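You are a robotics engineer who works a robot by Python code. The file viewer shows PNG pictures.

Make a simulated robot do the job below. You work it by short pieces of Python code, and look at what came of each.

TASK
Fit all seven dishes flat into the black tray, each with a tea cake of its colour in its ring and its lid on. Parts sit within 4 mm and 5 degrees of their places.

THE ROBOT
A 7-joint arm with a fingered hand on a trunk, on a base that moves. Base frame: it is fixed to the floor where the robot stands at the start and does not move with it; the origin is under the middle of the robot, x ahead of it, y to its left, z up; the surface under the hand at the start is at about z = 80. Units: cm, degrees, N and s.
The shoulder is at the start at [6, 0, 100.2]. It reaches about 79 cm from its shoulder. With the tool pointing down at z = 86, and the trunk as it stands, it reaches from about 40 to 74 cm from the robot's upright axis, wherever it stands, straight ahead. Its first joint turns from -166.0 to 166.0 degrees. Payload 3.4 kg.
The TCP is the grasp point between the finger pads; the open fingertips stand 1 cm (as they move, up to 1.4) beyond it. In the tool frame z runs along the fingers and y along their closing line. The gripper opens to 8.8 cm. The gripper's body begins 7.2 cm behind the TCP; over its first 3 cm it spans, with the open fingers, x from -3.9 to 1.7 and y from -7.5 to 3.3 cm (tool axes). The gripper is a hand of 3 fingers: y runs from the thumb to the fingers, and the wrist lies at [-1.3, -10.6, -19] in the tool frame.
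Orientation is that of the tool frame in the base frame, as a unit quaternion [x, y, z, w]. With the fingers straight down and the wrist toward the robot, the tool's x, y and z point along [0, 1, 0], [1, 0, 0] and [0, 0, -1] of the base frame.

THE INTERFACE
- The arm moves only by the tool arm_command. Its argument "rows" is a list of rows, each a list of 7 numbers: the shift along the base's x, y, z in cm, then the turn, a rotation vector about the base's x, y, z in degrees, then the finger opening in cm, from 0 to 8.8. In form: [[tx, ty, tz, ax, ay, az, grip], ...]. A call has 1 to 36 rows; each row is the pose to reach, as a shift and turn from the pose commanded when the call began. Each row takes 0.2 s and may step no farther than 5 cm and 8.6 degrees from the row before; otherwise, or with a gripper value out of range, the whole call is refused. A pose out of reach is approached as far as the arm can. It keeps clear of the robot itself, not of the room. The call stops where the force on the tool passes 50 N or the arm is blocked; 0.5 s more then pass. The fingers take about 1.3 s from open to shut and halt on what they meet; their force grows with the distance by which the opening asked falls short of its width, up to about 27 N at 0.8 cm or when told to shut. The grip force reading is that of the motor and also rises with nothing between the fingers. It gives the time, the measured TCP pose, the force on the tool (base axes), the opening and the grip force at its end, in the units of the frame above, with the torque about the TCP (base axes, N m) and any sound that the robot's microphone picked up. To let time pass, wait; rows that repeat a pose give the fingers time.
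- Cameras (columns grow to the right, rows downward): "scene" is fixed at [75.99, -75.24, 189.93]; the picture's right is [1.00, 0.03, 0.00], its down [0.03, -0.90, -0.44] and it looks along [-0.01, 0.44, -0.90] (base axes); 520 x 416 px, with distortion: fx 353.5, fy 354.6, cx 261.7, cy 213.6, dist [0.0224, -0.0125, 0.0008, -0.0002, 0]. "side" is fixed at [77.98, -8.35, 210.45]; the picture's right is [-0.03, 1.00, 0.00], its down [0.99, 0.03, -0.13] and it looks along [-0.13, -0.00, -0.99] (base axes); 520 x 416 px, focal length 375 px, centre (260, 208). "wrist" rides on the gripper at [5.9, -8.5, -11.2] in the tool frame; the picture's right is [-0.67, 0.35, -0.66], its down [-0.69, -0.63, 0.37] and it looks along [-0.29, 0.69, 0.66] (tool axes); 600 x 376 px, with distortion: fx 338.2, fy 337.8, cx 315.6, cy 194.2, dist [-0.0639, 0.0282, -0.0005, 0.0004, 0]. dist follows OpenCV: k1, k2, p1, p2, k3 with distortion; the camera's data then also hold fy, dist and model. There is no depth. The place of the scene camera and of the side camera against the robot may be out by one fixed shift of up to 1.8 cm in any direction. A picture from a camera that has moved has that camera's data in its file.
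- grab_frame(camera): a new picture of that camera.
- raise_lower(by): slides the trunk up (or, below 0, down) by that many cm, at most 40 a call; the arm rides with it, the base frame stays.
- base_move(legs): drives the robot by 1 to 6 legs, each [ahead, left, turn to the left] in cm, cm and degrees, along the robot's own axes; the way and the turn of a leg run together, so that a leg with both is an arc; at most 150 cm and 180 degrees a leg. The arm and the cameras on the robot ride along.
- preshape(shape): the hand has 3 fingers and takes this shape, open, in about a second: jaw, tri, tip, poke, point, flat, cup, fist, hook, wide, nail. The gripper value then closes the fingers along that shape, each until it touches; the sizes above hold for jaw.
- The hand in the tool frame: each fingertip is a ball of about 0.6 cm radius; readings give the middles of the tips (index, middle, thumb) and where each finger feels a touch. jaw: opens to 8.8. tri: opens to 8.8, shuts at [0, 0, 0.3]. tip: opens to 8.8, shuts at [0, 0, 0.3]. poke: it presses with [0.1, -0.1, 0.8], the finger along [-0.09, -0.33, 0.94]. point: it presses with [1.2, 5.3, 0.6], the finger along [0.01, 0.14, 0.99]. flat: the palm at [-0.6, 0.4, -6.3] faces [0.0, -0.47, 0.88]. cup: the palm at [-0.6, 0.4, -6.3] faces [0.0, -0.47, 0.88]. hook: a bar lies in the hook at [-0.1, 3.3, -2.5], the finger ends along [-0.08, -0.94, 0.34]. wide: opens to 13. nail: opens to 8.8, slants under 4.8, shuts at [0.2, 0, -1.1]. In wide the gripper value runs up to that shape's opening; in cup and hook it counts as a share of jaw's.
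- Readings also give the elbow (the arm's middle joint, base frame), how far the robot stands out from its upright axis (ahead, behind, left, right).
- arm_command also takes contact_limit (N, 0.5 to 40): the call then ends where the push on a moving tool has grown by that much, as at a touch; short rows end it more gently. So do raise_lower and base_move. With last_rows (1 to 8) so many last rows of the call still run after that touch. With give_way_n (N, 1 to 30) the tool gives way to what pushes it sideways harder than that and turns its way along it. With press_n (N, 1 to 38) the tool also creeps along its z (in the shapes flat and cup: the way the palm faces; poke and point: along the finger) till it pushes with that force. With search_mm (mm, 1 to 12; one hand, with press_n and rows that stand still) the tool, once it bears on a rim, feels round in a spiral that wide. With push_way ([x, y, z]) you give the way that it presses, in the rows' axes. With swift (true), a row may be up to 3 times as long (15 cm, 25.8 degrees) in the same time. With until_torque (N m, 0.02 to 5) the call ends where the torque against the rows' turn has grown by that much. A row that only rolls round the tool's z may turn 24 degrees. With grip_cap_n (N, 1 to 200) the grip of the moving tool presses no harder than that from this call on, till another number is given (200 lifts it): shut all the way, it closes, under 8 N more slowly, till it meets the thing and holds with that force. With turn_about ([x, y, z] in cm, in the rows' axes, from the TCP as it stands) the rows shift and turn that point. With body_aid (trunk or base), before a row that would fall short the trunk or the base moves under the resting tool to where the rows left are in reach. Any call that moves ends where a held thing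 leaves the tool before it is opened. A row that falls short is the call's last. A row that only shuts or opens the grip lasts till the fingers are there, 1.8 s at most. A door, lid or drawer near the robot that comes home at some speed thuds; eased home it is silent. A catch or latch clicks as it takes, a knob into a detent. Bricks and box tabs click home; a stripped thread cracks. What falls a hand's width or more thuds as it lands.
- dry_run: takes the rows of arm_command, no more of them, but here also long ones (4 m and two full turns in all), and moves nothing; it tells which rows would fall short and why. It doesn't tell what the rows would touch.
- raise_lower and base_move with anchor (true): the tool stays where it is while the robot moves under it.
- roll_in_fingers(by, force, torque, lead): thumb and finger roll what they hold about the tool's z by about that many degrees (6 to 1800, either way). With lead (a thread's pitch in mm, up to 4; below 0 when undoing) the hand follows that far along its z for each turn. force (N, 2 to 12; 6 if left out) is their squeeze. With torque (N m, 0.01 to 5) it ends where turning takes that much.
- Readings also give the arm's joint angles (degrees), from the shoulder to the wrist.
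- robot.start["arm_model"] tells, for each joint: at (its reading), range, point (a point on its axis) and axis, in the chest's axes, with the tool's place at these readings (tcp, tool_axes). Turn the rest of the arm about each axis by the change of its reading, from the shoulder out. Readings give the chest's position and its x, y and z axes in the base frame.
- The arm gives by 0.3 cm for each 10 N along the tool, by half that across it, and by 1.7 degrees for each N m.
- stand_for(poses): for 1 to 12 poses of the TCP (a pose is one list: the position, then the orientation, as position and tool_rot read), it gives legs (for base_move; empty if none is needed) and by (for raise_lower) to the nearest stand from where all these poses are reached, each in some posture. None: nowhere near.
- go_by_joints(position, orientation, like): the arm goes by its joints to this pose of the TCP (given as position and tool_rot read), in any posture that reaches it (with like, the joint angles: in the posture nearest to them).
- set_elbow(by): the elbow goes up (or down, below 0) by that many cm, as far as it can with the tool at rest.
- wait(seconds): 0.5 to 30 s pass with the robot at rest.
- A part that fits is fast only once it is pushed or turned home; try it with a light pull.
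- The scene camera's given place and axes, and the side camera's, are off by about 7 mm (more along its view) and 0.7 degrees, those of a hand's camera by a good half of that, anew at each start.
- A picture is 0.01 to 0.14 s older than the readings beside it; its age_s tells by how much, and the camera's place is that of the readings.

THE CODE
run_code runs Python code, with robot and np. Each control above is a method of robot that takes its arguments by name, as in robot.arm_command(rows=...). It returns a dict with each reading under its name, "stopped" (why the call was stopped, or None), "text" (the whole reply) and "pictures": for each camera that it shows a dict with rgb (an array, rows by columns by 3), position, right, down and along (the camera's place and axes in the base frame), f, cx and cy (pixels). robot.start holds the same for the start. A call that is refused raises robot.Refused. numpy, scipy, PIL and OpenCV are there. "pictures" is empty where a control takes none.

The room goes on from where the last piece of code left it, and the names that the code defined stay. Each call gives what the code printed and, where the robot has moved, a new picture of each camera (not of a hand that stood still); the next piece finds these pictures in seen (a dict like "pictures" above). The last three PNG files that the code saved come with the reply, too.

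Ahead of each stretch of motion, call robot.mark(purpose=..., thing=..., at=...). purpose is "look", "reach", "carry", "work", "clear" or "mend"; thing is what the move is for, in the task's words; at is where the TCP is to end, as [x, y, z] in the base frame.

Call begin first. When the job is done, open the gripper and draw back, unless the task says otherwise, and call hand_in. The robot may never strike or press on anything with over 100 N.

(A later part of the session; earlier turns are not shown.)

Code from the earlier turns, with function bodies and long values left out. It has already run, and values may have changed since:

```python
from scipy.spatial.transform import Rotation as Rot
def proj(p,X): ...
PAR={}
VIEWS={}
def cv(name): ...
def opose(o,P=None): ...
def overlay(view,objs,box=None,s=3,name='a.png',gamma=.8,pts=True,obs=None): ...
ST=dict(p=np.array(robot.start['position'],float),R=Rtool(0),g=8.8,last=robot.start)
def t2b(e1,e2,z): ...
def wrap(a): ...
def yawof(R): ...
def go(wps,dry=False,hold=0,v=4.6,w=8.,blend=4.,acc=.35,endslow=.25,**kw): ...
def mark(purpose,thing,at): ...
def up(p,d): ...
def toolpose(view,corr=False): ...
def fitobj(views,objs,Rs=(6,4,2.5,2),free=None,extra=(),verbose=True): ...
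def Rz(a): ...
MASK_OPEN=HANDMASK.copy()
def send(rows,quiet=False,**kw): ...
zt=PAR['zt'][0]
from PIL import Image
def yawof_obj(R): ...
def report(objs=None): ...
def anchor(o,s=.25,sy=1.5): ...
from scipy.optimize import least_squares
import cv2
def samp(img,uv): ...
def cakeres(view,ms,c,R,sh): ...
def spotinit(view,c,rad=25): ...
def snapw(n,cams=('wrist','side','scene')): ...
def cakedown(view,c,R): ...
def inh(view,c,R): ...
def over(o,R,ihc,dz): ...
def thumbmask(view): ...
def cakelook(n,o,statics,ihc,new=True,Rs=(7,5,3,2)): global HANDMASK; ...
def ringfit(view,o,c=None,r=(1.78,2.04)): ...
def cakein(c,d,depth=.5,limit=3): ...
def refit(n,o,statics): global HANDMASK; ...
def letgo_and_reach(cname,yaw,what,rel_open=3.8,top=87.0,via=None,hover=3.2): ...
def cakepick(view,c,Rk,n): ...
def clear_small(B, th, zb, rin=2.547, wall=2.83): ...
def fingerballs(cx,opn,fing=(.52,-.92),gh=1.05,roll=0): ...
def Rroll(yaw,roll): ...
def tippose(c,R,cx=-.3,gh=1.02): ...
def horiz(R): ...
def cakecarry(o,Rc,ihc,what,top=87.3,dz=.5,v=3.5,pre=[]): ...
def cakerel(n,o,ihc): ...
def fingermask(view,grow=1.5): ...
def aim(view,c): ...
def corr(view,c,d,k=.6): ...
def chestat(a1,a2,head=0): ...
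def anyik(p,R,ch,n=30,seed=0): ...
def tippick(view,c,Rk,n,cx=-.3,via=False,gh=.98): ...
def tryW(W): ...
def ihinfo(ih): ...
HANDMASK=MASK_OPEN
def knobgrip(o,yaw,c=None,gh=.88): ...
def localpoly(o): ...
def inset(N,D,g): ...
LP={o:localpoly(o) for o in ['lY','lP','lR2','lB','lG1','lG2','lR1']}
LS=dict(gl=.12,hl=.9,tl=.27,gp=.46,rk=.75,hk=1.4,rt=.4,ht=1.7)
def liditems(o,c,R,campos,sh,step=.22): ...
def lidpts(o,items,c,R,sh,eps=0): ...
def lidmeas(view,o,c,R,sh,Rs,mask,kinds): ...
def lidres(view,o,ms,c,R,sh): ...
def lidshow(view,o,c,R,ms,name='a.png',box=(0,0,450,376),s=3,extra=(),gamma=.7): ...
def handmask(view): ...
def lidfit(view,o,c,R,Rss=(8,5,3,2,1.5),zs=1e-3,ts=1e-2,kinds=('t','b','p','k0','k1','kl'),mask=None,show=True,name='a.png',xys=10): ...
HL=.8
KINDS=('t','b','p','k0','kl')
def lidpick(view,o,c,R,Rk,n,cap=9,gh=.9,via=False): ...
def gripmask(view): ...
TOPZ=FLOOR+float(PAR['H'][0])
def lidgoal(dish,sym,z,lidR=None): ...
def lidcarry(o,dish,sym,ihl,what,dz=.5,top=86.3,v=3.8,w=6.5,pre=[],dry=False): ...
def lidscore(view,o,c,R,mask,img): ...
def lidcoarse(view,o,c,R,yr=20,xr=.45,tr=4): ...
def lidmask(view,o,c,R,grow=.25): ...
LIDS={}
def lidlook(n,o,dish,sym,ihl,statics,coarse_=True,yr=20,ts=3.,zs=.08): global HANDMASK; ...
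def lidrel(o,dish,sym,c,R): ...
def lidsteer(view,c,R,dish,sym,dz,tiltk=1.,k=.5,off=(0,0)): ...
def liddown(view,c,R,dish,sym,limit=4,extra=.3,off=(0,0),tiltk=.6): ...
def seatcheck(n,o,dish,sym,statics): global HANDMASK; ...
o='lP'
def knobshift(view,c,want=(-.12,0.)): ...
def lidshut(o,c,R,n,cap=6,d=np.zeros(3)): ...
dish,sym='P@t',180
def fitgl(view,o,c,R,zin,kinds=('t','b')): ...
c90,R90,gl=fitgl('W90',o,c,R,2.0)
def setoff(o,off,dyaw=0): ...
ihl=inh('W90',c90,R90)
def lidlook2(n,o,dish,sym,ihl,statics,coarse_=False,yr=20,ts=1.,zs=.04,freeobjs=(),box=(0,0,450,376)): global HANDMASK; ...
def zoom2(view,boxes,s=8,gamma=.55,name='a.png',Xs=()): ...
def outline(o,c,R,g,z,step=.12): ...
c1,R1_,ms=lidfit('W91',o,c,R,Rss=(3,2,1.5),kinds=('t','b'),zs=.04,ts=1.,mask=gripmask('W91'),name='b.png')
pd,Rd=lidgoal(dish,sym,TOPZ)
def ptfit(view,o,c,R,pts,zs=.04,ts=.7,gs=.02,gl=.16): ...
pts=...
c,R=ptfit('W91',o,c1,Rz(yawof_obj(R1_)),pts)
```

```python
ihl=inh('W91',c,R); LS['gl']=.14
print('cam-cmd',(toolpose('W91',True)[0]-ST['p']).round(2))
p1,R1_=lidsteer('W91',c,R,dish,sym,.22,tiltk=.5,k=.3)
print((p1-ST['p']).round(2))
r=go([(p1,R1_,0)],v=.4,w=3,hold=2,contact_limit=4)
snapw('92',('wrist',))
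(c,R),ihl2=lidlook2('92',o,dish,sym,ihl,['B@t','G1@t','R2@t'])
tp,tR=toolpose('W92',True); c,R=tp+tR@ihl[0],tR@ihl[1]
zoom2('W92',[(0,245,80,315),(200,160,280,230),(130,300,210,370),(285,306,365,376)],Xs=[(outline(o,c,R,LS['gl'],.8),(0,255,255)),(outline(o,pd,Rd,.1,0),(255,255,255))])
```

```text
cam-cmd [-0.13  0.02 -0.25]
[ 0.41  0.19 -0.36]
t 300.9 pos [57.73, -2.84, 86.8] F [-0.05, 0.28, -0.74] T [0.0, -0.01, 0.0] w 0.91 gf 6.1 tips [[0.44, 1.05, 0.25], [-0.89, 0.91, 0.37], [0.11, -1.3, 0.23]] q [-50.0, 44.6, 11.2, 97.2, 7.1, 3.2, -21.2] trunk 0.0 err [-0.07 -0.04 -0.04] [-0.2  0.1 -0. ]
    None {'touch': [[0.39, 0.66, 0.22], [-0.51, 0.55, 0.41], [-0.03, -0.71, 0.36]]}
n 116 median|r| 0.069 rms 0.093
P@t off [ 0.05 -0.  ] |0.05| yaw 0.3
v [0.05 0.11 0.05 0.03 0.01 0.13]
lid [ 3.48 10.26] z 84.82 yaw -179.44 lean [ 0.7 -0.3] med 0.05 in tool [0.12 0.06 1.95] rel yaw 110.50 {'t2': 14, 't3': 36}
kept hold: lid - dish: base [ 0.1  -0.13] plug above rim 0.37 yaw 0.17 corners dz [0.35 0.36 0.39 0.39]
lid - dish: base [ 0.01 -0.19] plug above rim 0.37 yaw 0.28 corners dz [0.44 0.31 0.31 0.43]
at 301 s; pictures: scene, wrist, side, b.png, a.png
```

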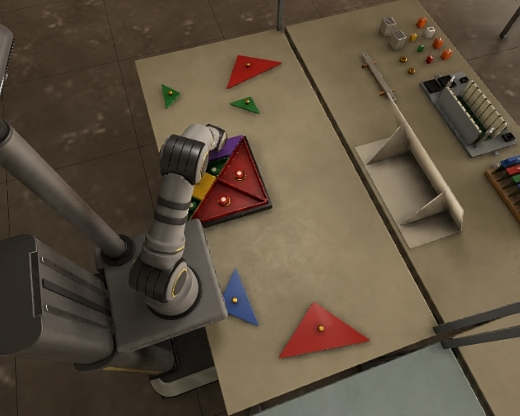

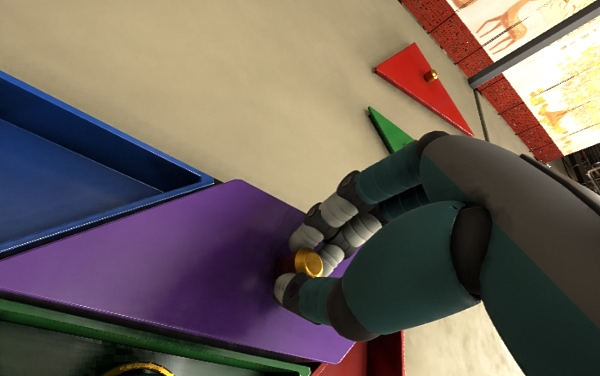

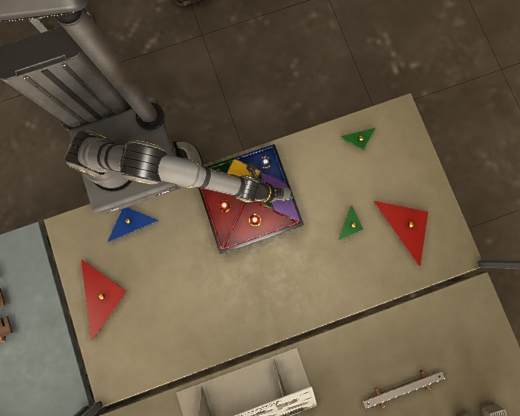

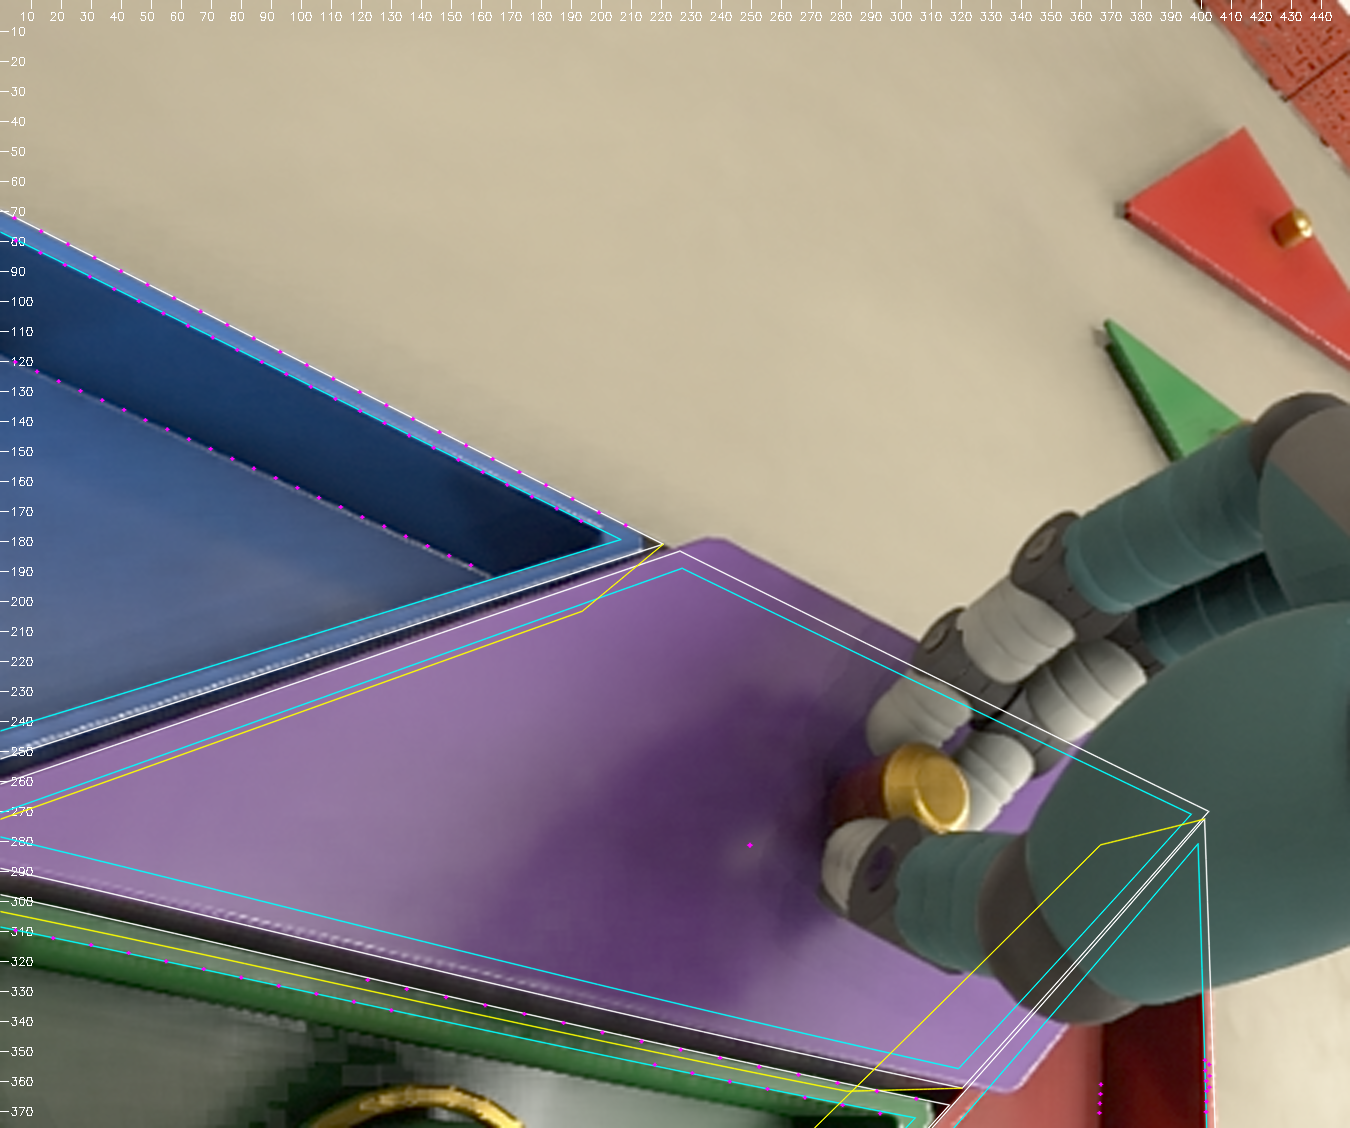

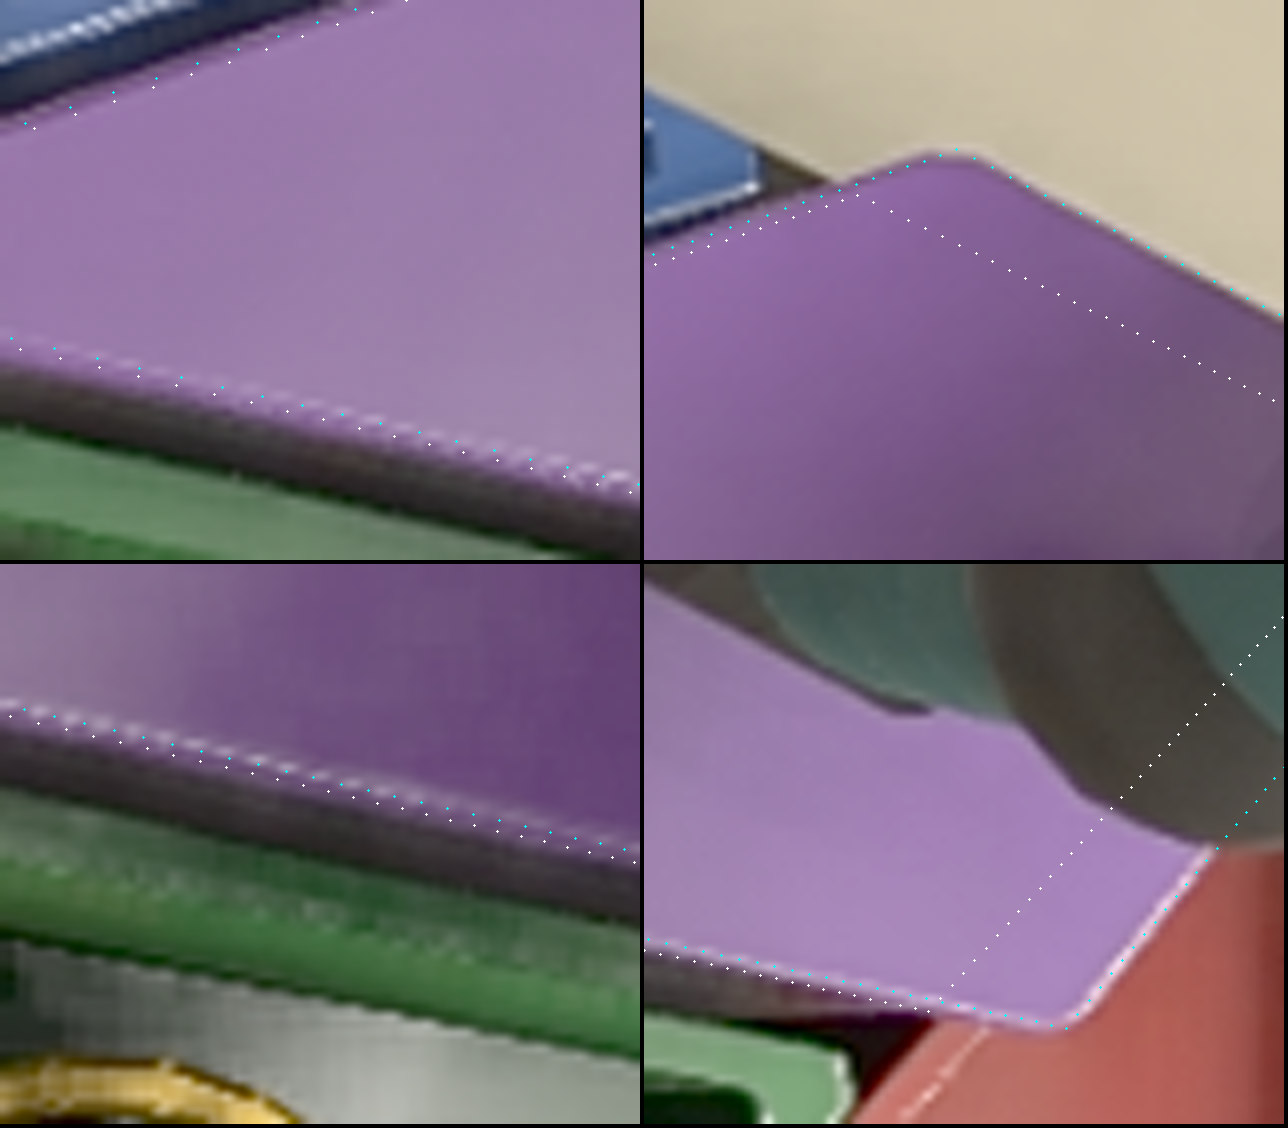

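```python
r=liddown('W92',c,R,dish,sym,limit=3.5,tiltk=.3)
snapw('93',('wrist',))
(c2,R2_),ihl2=lidlook2('93',o,dish,sym,ihl,['B@t','G1@t','R2@t'],zs=.1)
tp,tR=toolpose('W93',True); c,R=tp+tR@ihl[0],tR@ihl[1]
ps,Rs_=lidgoal(dish,sym,TOPZ-.55)
zoom2('W93',[(0,245,80,315),(200,160,280,230),(130,300,210,370),(285,306,365,376)],Xs=[(outline(o,c,R,LS['gl'],.8),(0,255,255)),(outline(o,pd,Rd,.1,0),(255,255,255)),(outline(o,ps,Rs_,LS['gl'],.8),(0,255,0))])
```

```text
step [-0.13  0.11 -1.24] [-0.1 -0.  -0.2]
t 303.4 pos [57.61, -2.72, 85.9] F [-0.8, -0.4, 0.4] T [-0.03, -0.02, 0.03] w 0.92 gf 5.6 tips [[0.44, 1.05, 0.25], [-0.88, 0.89, 0.28], [0.07, -1.14, 0.32]] q [-50.3, 46.2, 11.1, 96.6, 7.0, 2.1, -21.2] trunk 0.0 err [-0.06 -0.03  0.  ] [-0.1  0.1  0.2]
    stopped in row 8: the force on the tool changed by as much as was asked; the commanded pose now lies on the row's line, as far along as the tool got {'touch': [[0.42, 0.69, 0.36], [-0.64, 0.59, 0.34], [-0.05, -0.63, 0.32]]}
n 105 median|r| 0.06 rms 0.066
P@t off [ 0.05 -0.  ] |0.05| yaw 0.3
v [ 0.01 -0.04  0.03  0.07  0.02 -0.  ]
lid [ 3.39 10.46] z 83.86 yaw -179.42 lean [ 0.2 -0.2] med 0.03 in tool [0.09 0.11 1.95] rel yaw 110.49 {'t2': 14, 't3': 36}
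kept hold: lid - dish: base [-0.08 -0.03] plug above rim -0.58 yaw 0.19 corners dz [-0.59 -0.6  -0.57 -0.57]
lid - dish: base [-0.14 -0.04] plug above rim -0.58 yaw 0.29 corners dz [-0.57 -0.6  -0.59 -0.56]
at 303 s; pictures: scene, wrist, side, b.png, a.png
```

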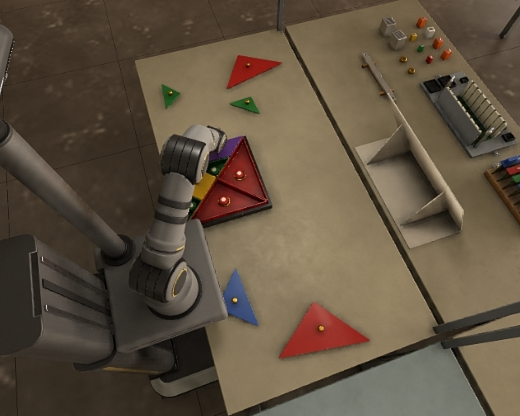

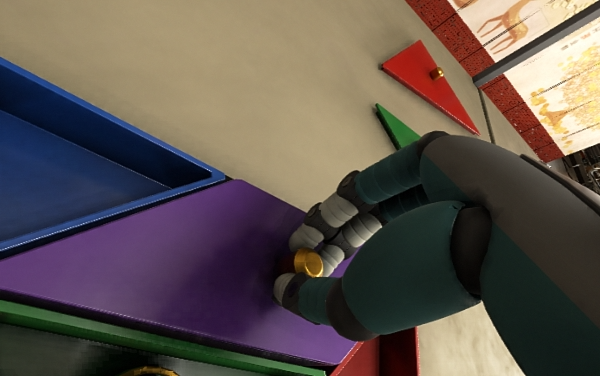

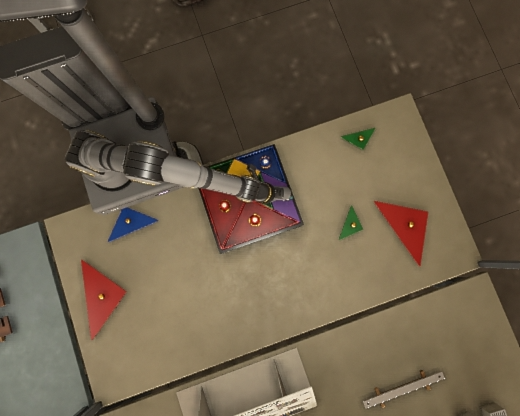

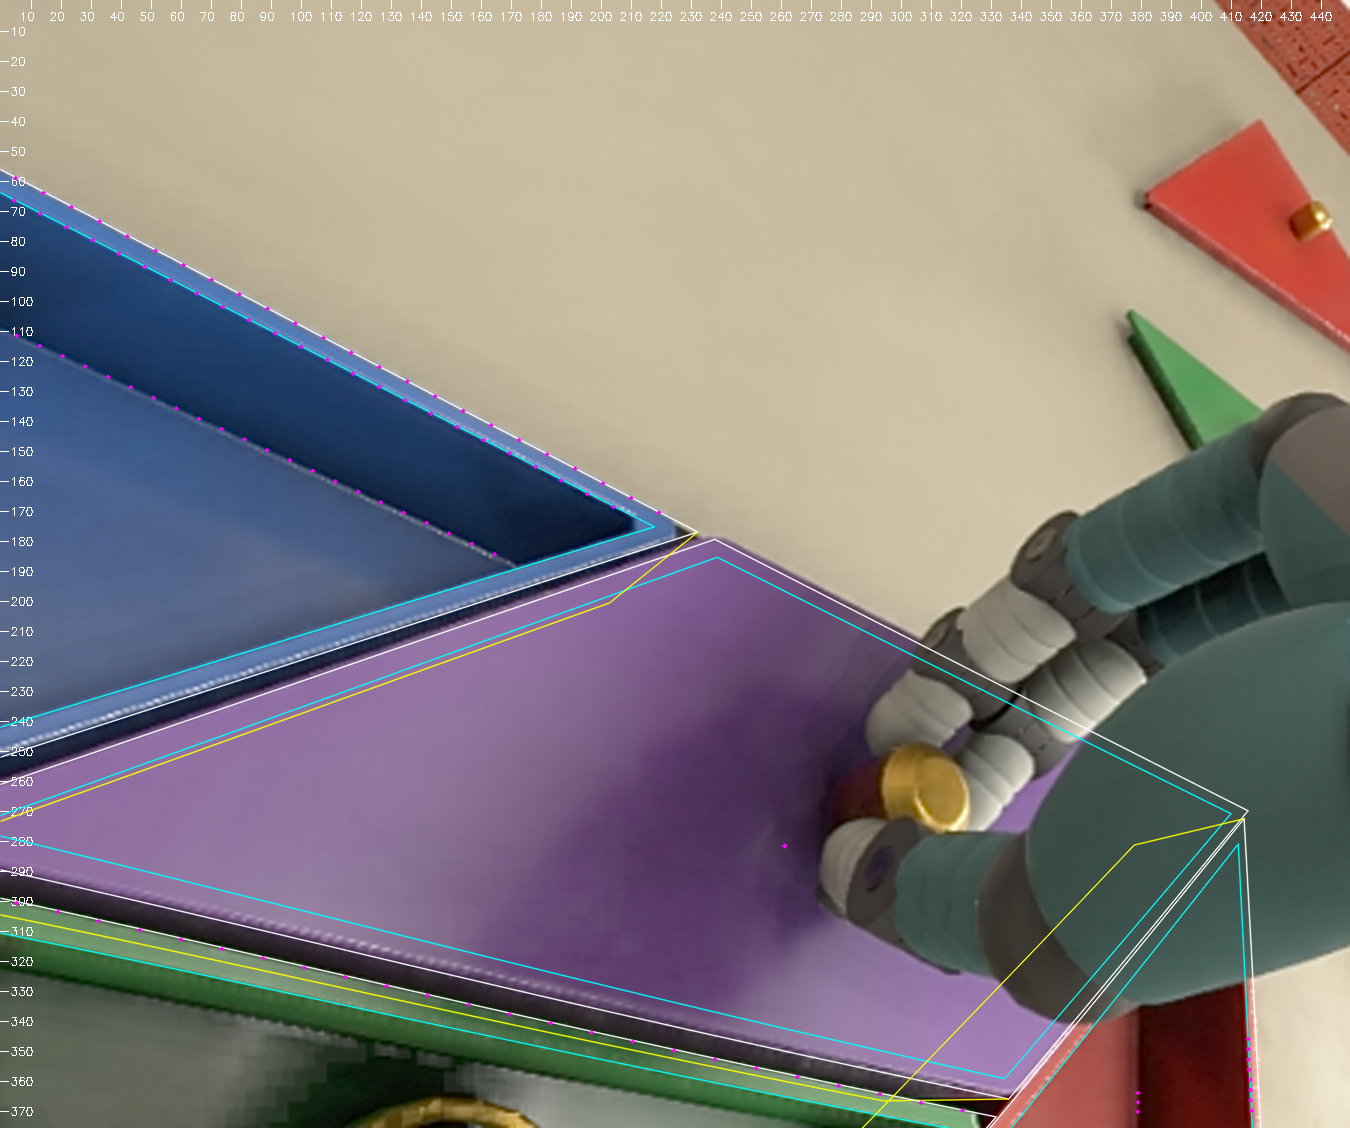

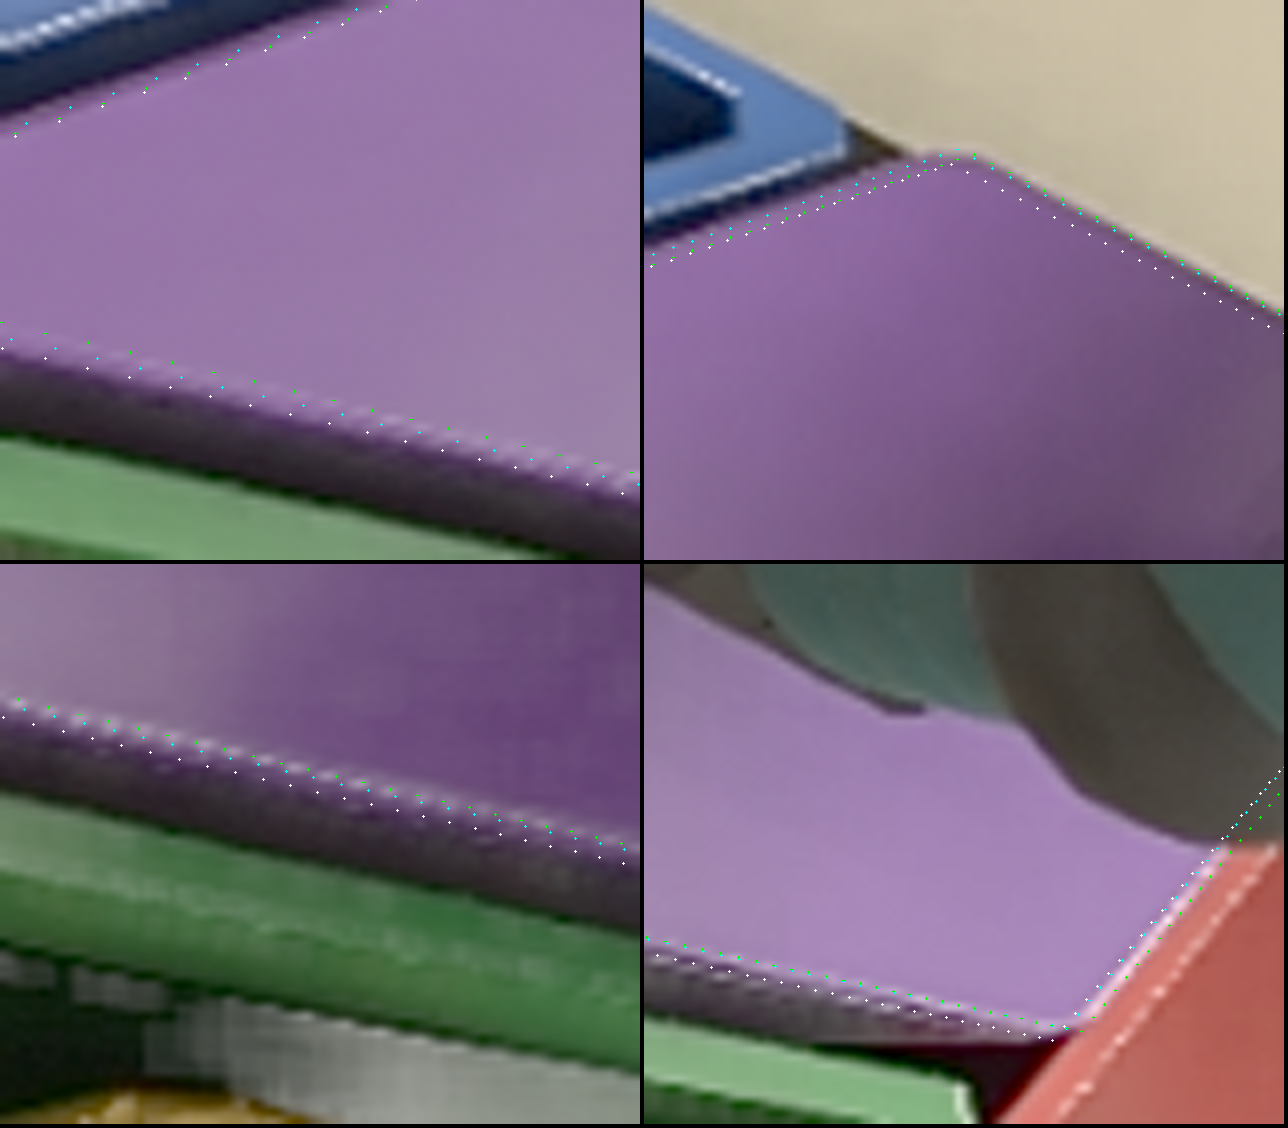

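```python
LIDS['lP']=(c.copy(),R.copy()); cP,RP=LIDS['lP']
mark('clear','lid of the parallelogram dish',np.r_[ST['p'][:2],89])
r=send([[0,0,0,0,0,0,2.6]])
o='lR2'; pk,Rk=knobgrip(o,-73); p0,R0=ST['p'].copy(),ST['R'].copy()
W=[(np.r_[p0[:2],89.2],R0,2.8,1.5),(t2b(21,-27,89.5),Rroll(-3,0),3.4,14),(up(pk,6.5),Rk,3.6,3),(up(pk,3.3),Rk,3.6)]
rows=go(W+[(pk,Rk,3.6)],dry=True); print(len(rows))
t=robot.dry_run(rows=rows if len(rows)<=36 else rows[::2][:35]+[rows[-1]])['text']; print(t)
assert 'every row' in t
mark('reach','lid of a large red dish',pk)
r=go(W,hold=1); snapw('94')
c,R=opose(o); c,R,ms=lidfit('W94',o,c,R,kinds=KINDS)
```

```text
t 304.8 pos [57.55, -2.64, 85.87] F [-0.43, 0.19, 0.25] T [-0.02, 0.02, 0.02] w 2.46 gf 0.0 tips [[0.5, 1.76, 0.25], [-0.98, 1.93, 0.29], [-0.05, -2.01, 0.29]] q [-50.4, 46.2, 11.1, 96.7, 7.0, 2.0, -21.1] trunk 0.0 err [-0.12  0.05 -0.03] [-0.1  0.1  0.2]
23 every row is in reach
23
every row is in reach
fingertips at the last pose, as now bent (base frame): [[94.6, -62.0, 81.7], [93.6, -62.9, 81.7], [91.9, -59.3, 81.7]]
t 309.7 pos [93.34, -60.81, 85.3] F [0.2, 0.1, -0.3] T [-0.01, -0.01, -0.01] w 3.6 gf 0.1 tips [[0.49, 2.41, 0.27], [-0.95, 2.36, 0.33], [-0.02, -2.38, 0.13]] q [-34.5, 56.5, -56.8, 120.7, 55.7, 11.2, 18.6] trunk 0.0 err [ 0.17  0.07 -0.08] [0.2 0.1 0.2]
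lid [ 15.39 -56.89] z 80.08 yaw 81.68 lean [-0.  0.] med 0.24 in tool [-0.47  0.15  5.15] rel yaw 154.51 {'t1': 51, 'b2': 81, 'k0': 16, 'kl': 3}
at 310 s; pictures: scene, wrist, side, a.png
```

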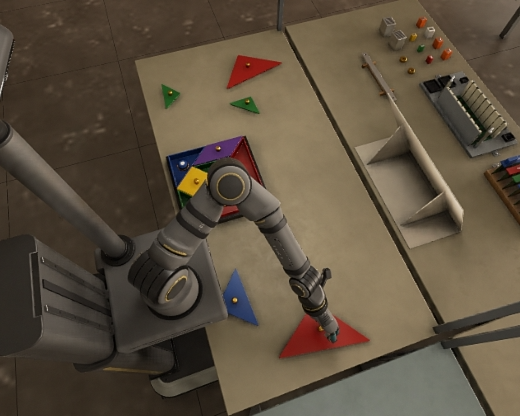

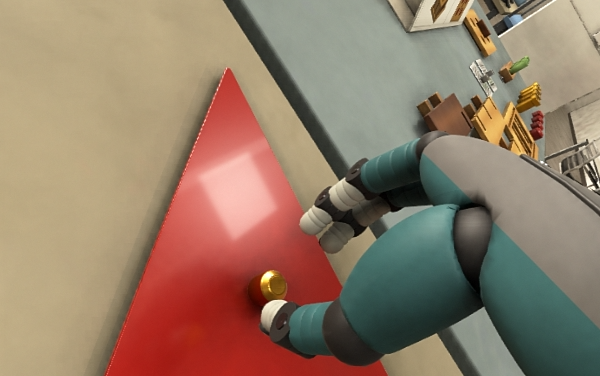

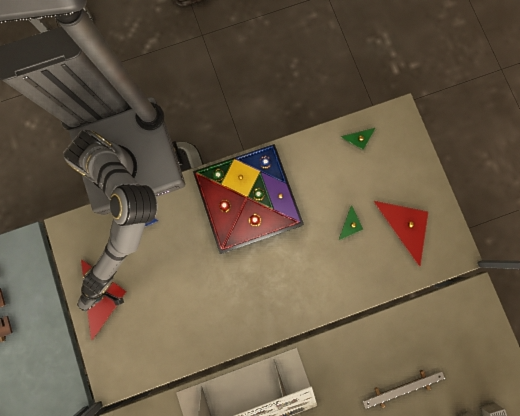

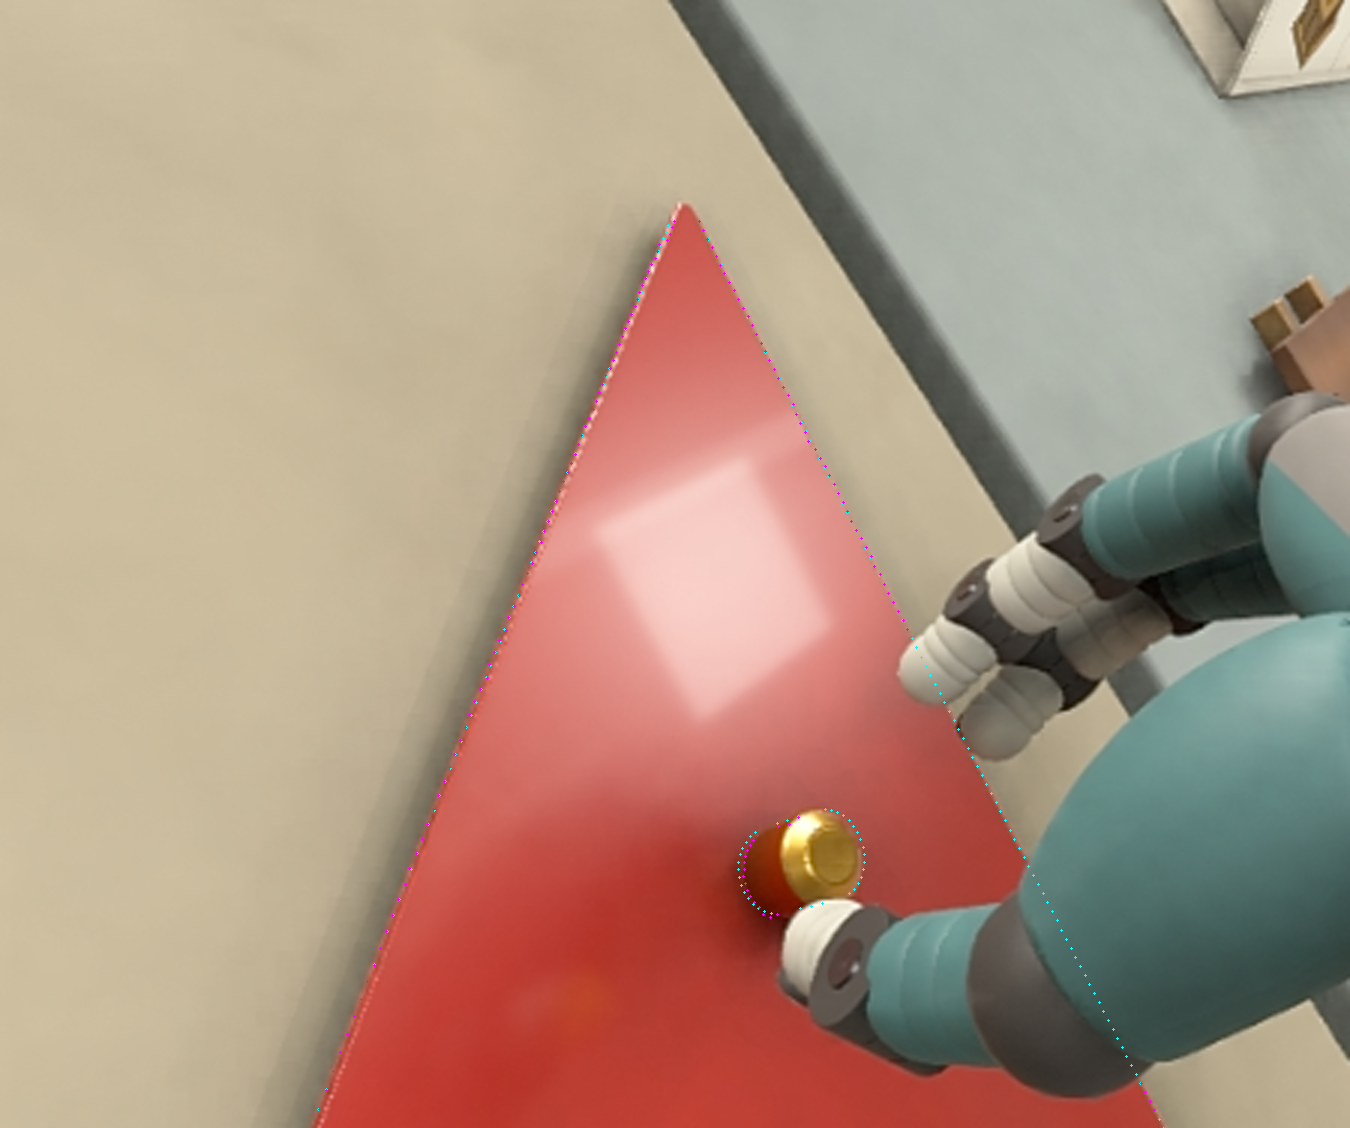

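```python
def knobfit(view,o,c,R,name='c.png'):
    tp,tR=toolpose(view,True)
    ck,_,ms=lidfit(view,o,c,R,Rss=(4,2.5,1.5),kinds=('k0','kl','k1'),mask=np.zeros((376,600),bool),show=False,xys=1)
    print('knob in tool',(tR.T@(ck-tp)).round(2),len(ms)); lidshow(view,o,ck,R,ms,name,box=(230,220,350,320),s=8); return ck
tp,tR=toolpose('W89',True); _=knobfit('W89','lP',tp+tR@np.array([0,0,2.]),R90,'b.png')
ck=knobfit('W94',o,c,R)
def knobdown(view,ck,Rk,want=-.05,gh=1.22):
    tp,tR=toolpose(view,True); err=np.array(ST['last']['position'])-ST['p']
    tgt=np.r_[ck[:2],ck[2]+HL+gh]-Rk[:,0]*want
    pk=ST['p']+tgt-tp+.4*err
    r=go([(pk,Rk,3.0)],v=1.8,contact_limit=5); assert not r['stopped']; return r
```

```text
knob in tool [-0.04  0.03  2.  ] 38
knob in tool [-0.52  0.11  5.15] 37
at 310 s; pictures: b.png, c.png
```

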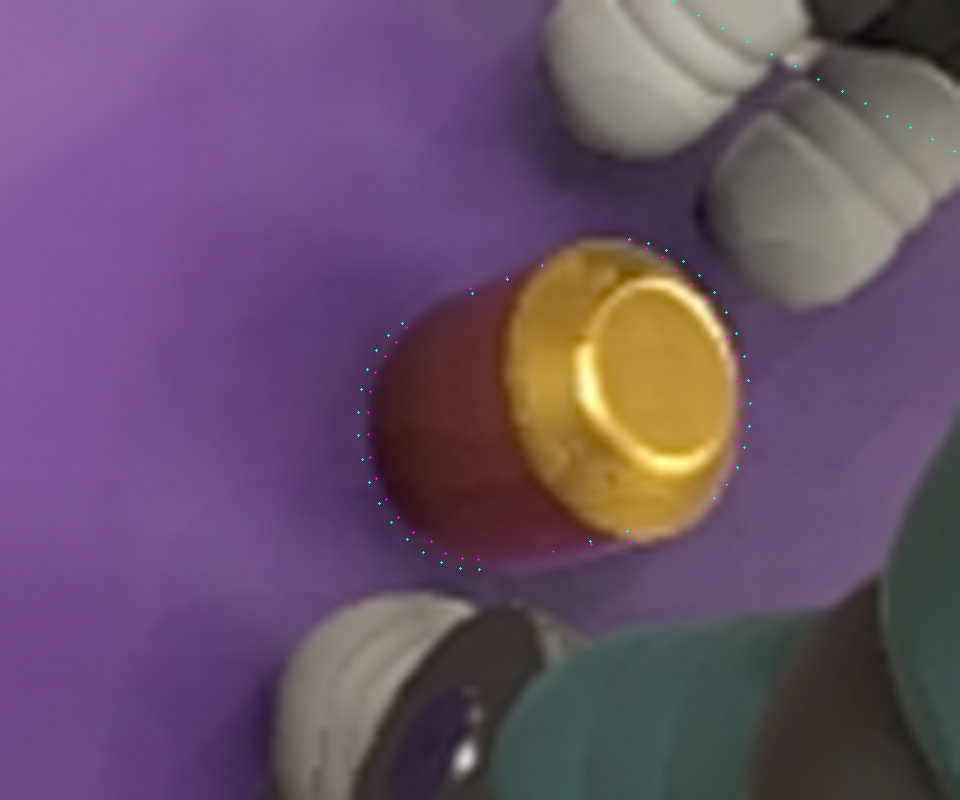

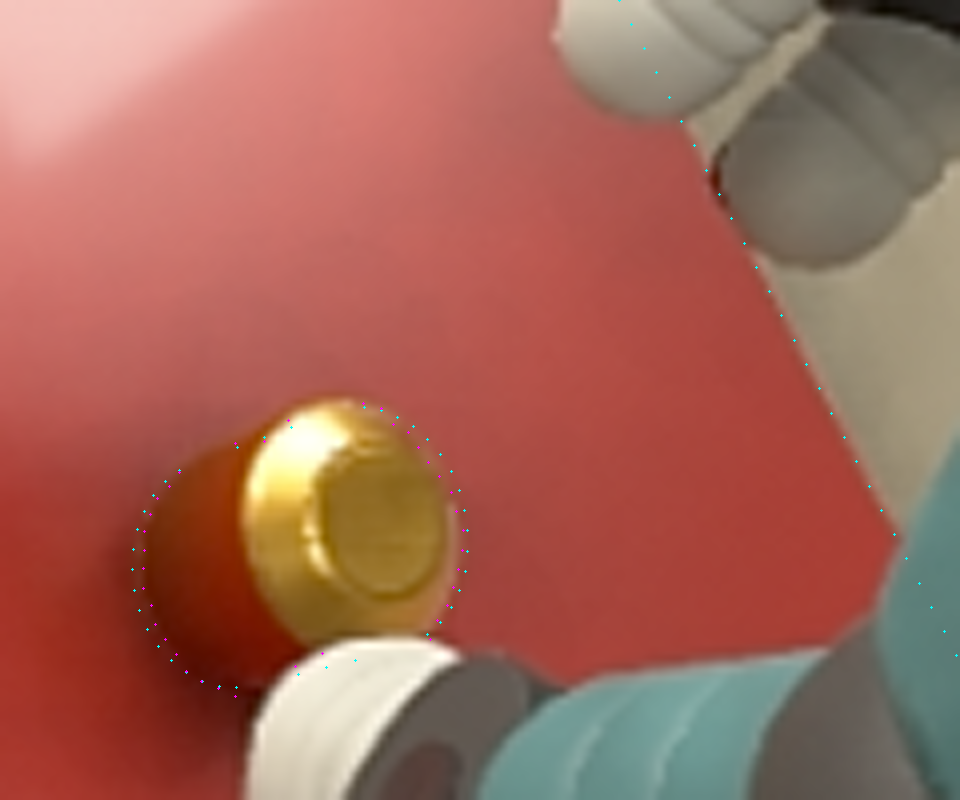

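```python
LS['hk']=1.45; LS['rk']=.72
ck=knobfit('W94',o,c,R); dck=ck-c
r=knobdown('W94',ck,Rk); snapw('95',('wrist',))
def atknob(n,o,c,R,dck):
    w='W'+n; zc=toolpose(w)[0][2]; zm=(zc+ST['last']['position'][2]+ST['p'][2]-.05)/3; c=np.r_[c[:2],zt+(zc-zm)]; print('z cam %.2f read %.2f cmd %.2f'%(zc,ST['last']['position'][2],ST['p'][2]))
    c,R,ms=lidfit(w,o,c,R,Rss=(12,8,5,3,2,1.5),kinds=('t','b')); ck=knobfit(w,o,c+dck,R); d,k=knobshift(w,ck,(-.05,0.)); return c,R,ck,d
c,R,ck,d=atknob('95',o,c,R,dck)
```

```text
knob in tool [-0.55  0.14  5.15] 36
t 311.7 pos [92.84, -61.23, 82.24] F [-0.7, 0.3, -0.1] T [0.02, 0.0, -0.03] w 3.12 gf 0.1 tips [[0.46, 2.12, 0.29], [-0.93, 2.1, 0.34], [-0.05, -2.14, 0.23]] q [-27.4, 56.9, -48.3, 119.8, 57.3, 4.2, 16.4] trunk 0.0 err [-0.06  0.04  0.02] [0.2 0.1 0.2]
z cam 82.21 read 82.24 cmd 82.22
lid [ 15.51 -57.06] z 80.08 yaw 81.73 lean [-0. -0.] med 0.18 in tool [0.23 0.17 2.13] rel yaw 154.49 {'t1': 55, 'b2': 81}
knob in tool [0.04 0.07 2.13] 37
knob in tool [0.04 0.07 2.13] shift [0.11 0.   0.  ]
at 312 s; pictures: scene, wrist, side, a.png, c.png
```

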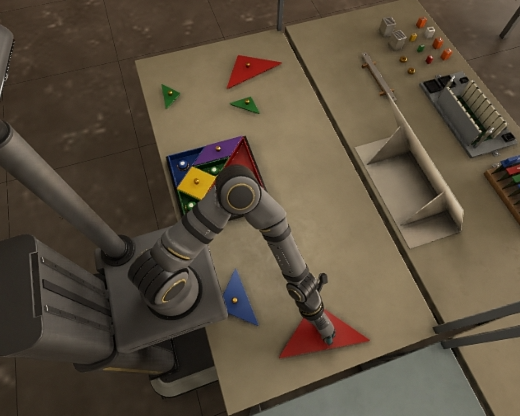

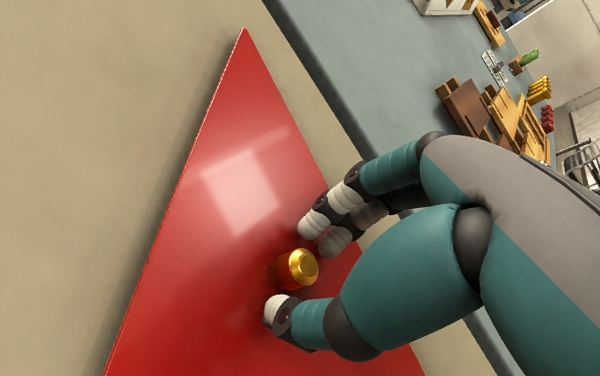

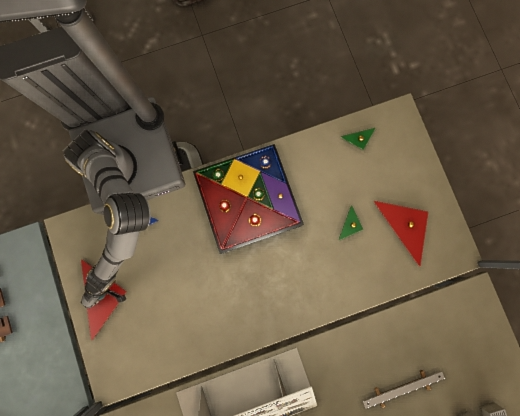

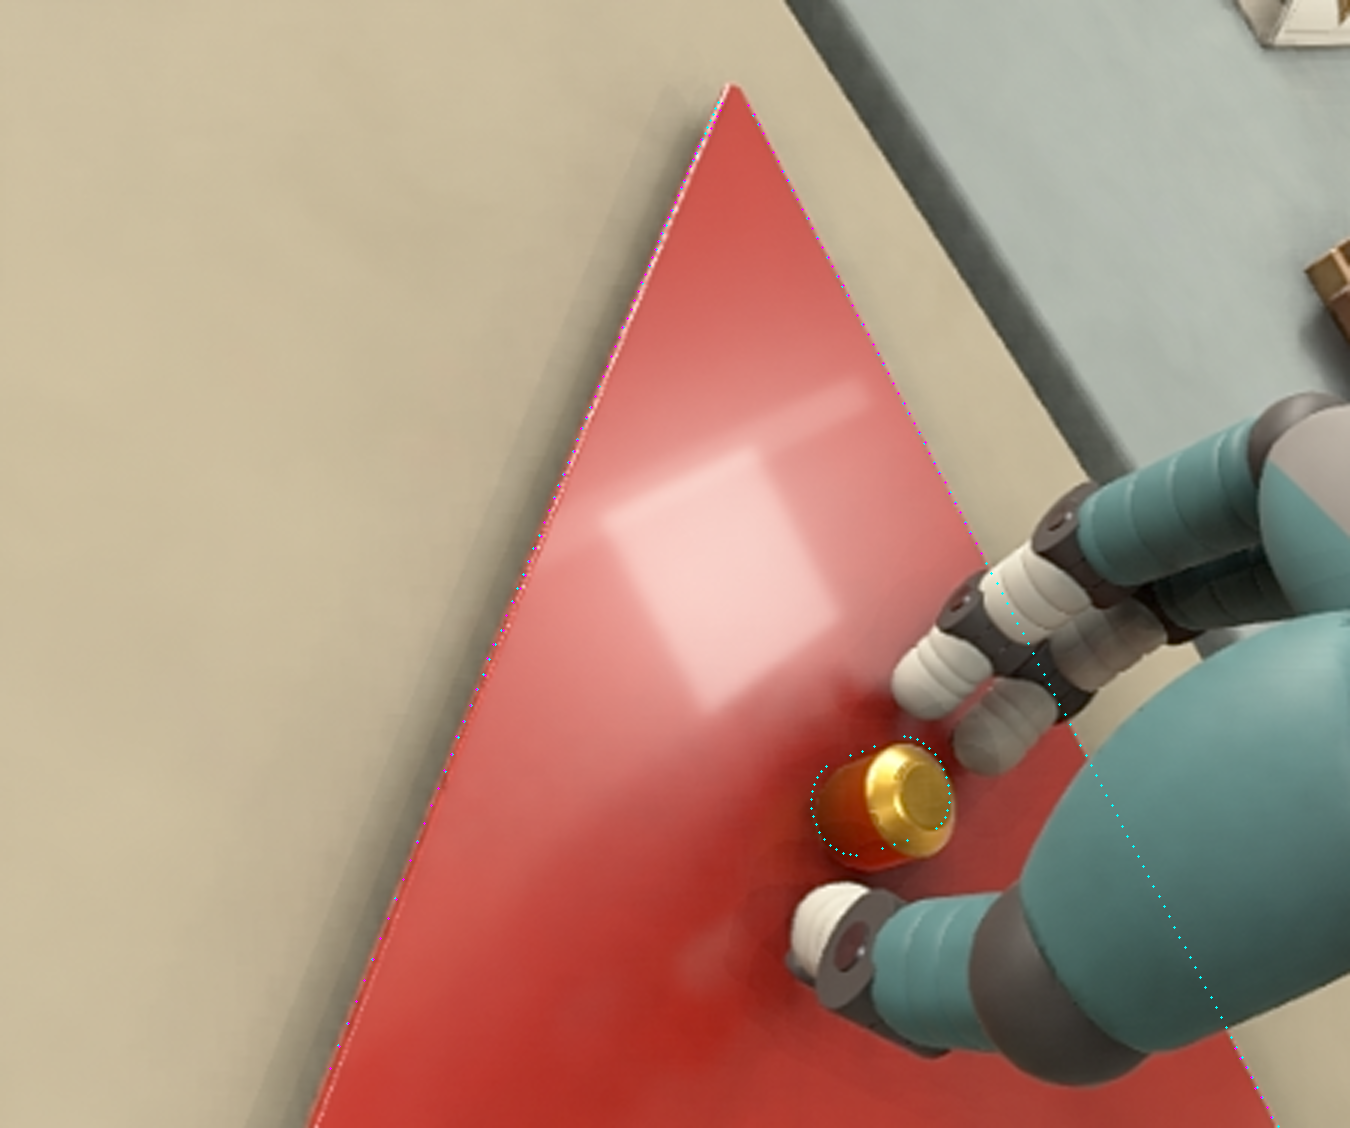

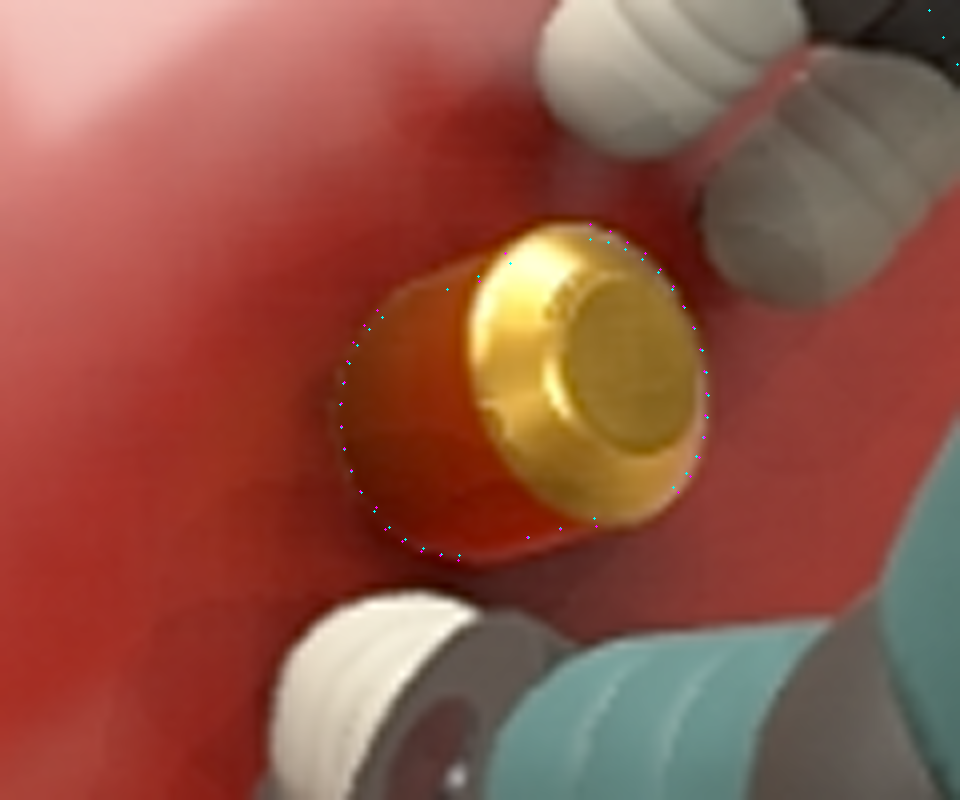

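```python
LS['rk']=.74
c,R,ms=lidfit('W95',o,c,R,Rss=(5,3,2,1.5),kinds=('t','b','k0','kl','k1'),zs=.3,mask=handmask('W95')); d,k=knobshift('W95',c,(-.05,0.))
c95,R95=c.copy(),R.copy()
def lidshut(o,c,R,n,cap=6,d=np.zeros(3)):
    tp0,tR0=toolpose([k for k in VIEWS if k.startswith('W')][-1],True); k0=tR0.T@(c-tp0)
    rows=([list(np.r_[d,0,0,0,2.6])] if np.linalg.norm(d)>.1 else [])
    dd=d if rows else np.zeros(3)
    r=send(rows+[list(np.r_[dd,0,0,0,0])]*2,grip_cap_n=cap)
    snapw(n,('wrist',)); w='W'+n
    if r['stopped']: return None
    tp,tR=toolpose(w); c=tp+tR@(k0-tR.T@dd)
    c2,R2_,_=lidfit(w,o,c,R,Rss=(8,5,3,2,1.5),kinds=('t','b'),zs=.02,ts=.3,mask=gripmask(w),name='c.png')
    return inh(w,c2,R2_)
ihl=lidshut(o,c,R,'96',cap=7.5,d=d)
```

```text
lid [ 15.35 -56.79] z 80.28 yaw 81.75 lean [-0. -0.] med 0.19 in tool [ 0.16 -0.14  1.92] rel yaw 154.51 {'t1': 54, 'b2': 81, 'k0': 10, 'kl': 2}
knob in tool [ 0.16 -0.14  1.92] shift [0.08 0.24 0.  ]
t 313.5 pos [92.88, -61.05, 82.26] F [0.13, -0.09, -0.11] T [-0.02, 0.01, 0.01] w 0.99 gf 4.8 tips [[0.54, 1.07, 0.46], [-0.87, 0.89, 0.33], [0.01, -1.26, 0.26]] q [-28.1, 57.3, -48.7, 119.6, 57.5, 4.7, 16.8] trunk 0.0 err [-0.1  -0.02  0.04] [0.2 0.1 0.2]
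    None {'touch': [[0.29, 0.67, 0.39], [-0.58, 0.54, 0.33], [0.01, -0.92, 0.21]]}
lid [ 15.34 -56.63] z 80.17 yaw 81.87 lean [-0.1 -0. ] med 0.11 in tool [-0.03 -0.14  1.92] rel yaw 154.60 {'t1': 53, 'b2': 81}
at 314 s; pictures: scene, wrist, side, a.png, c.png
```

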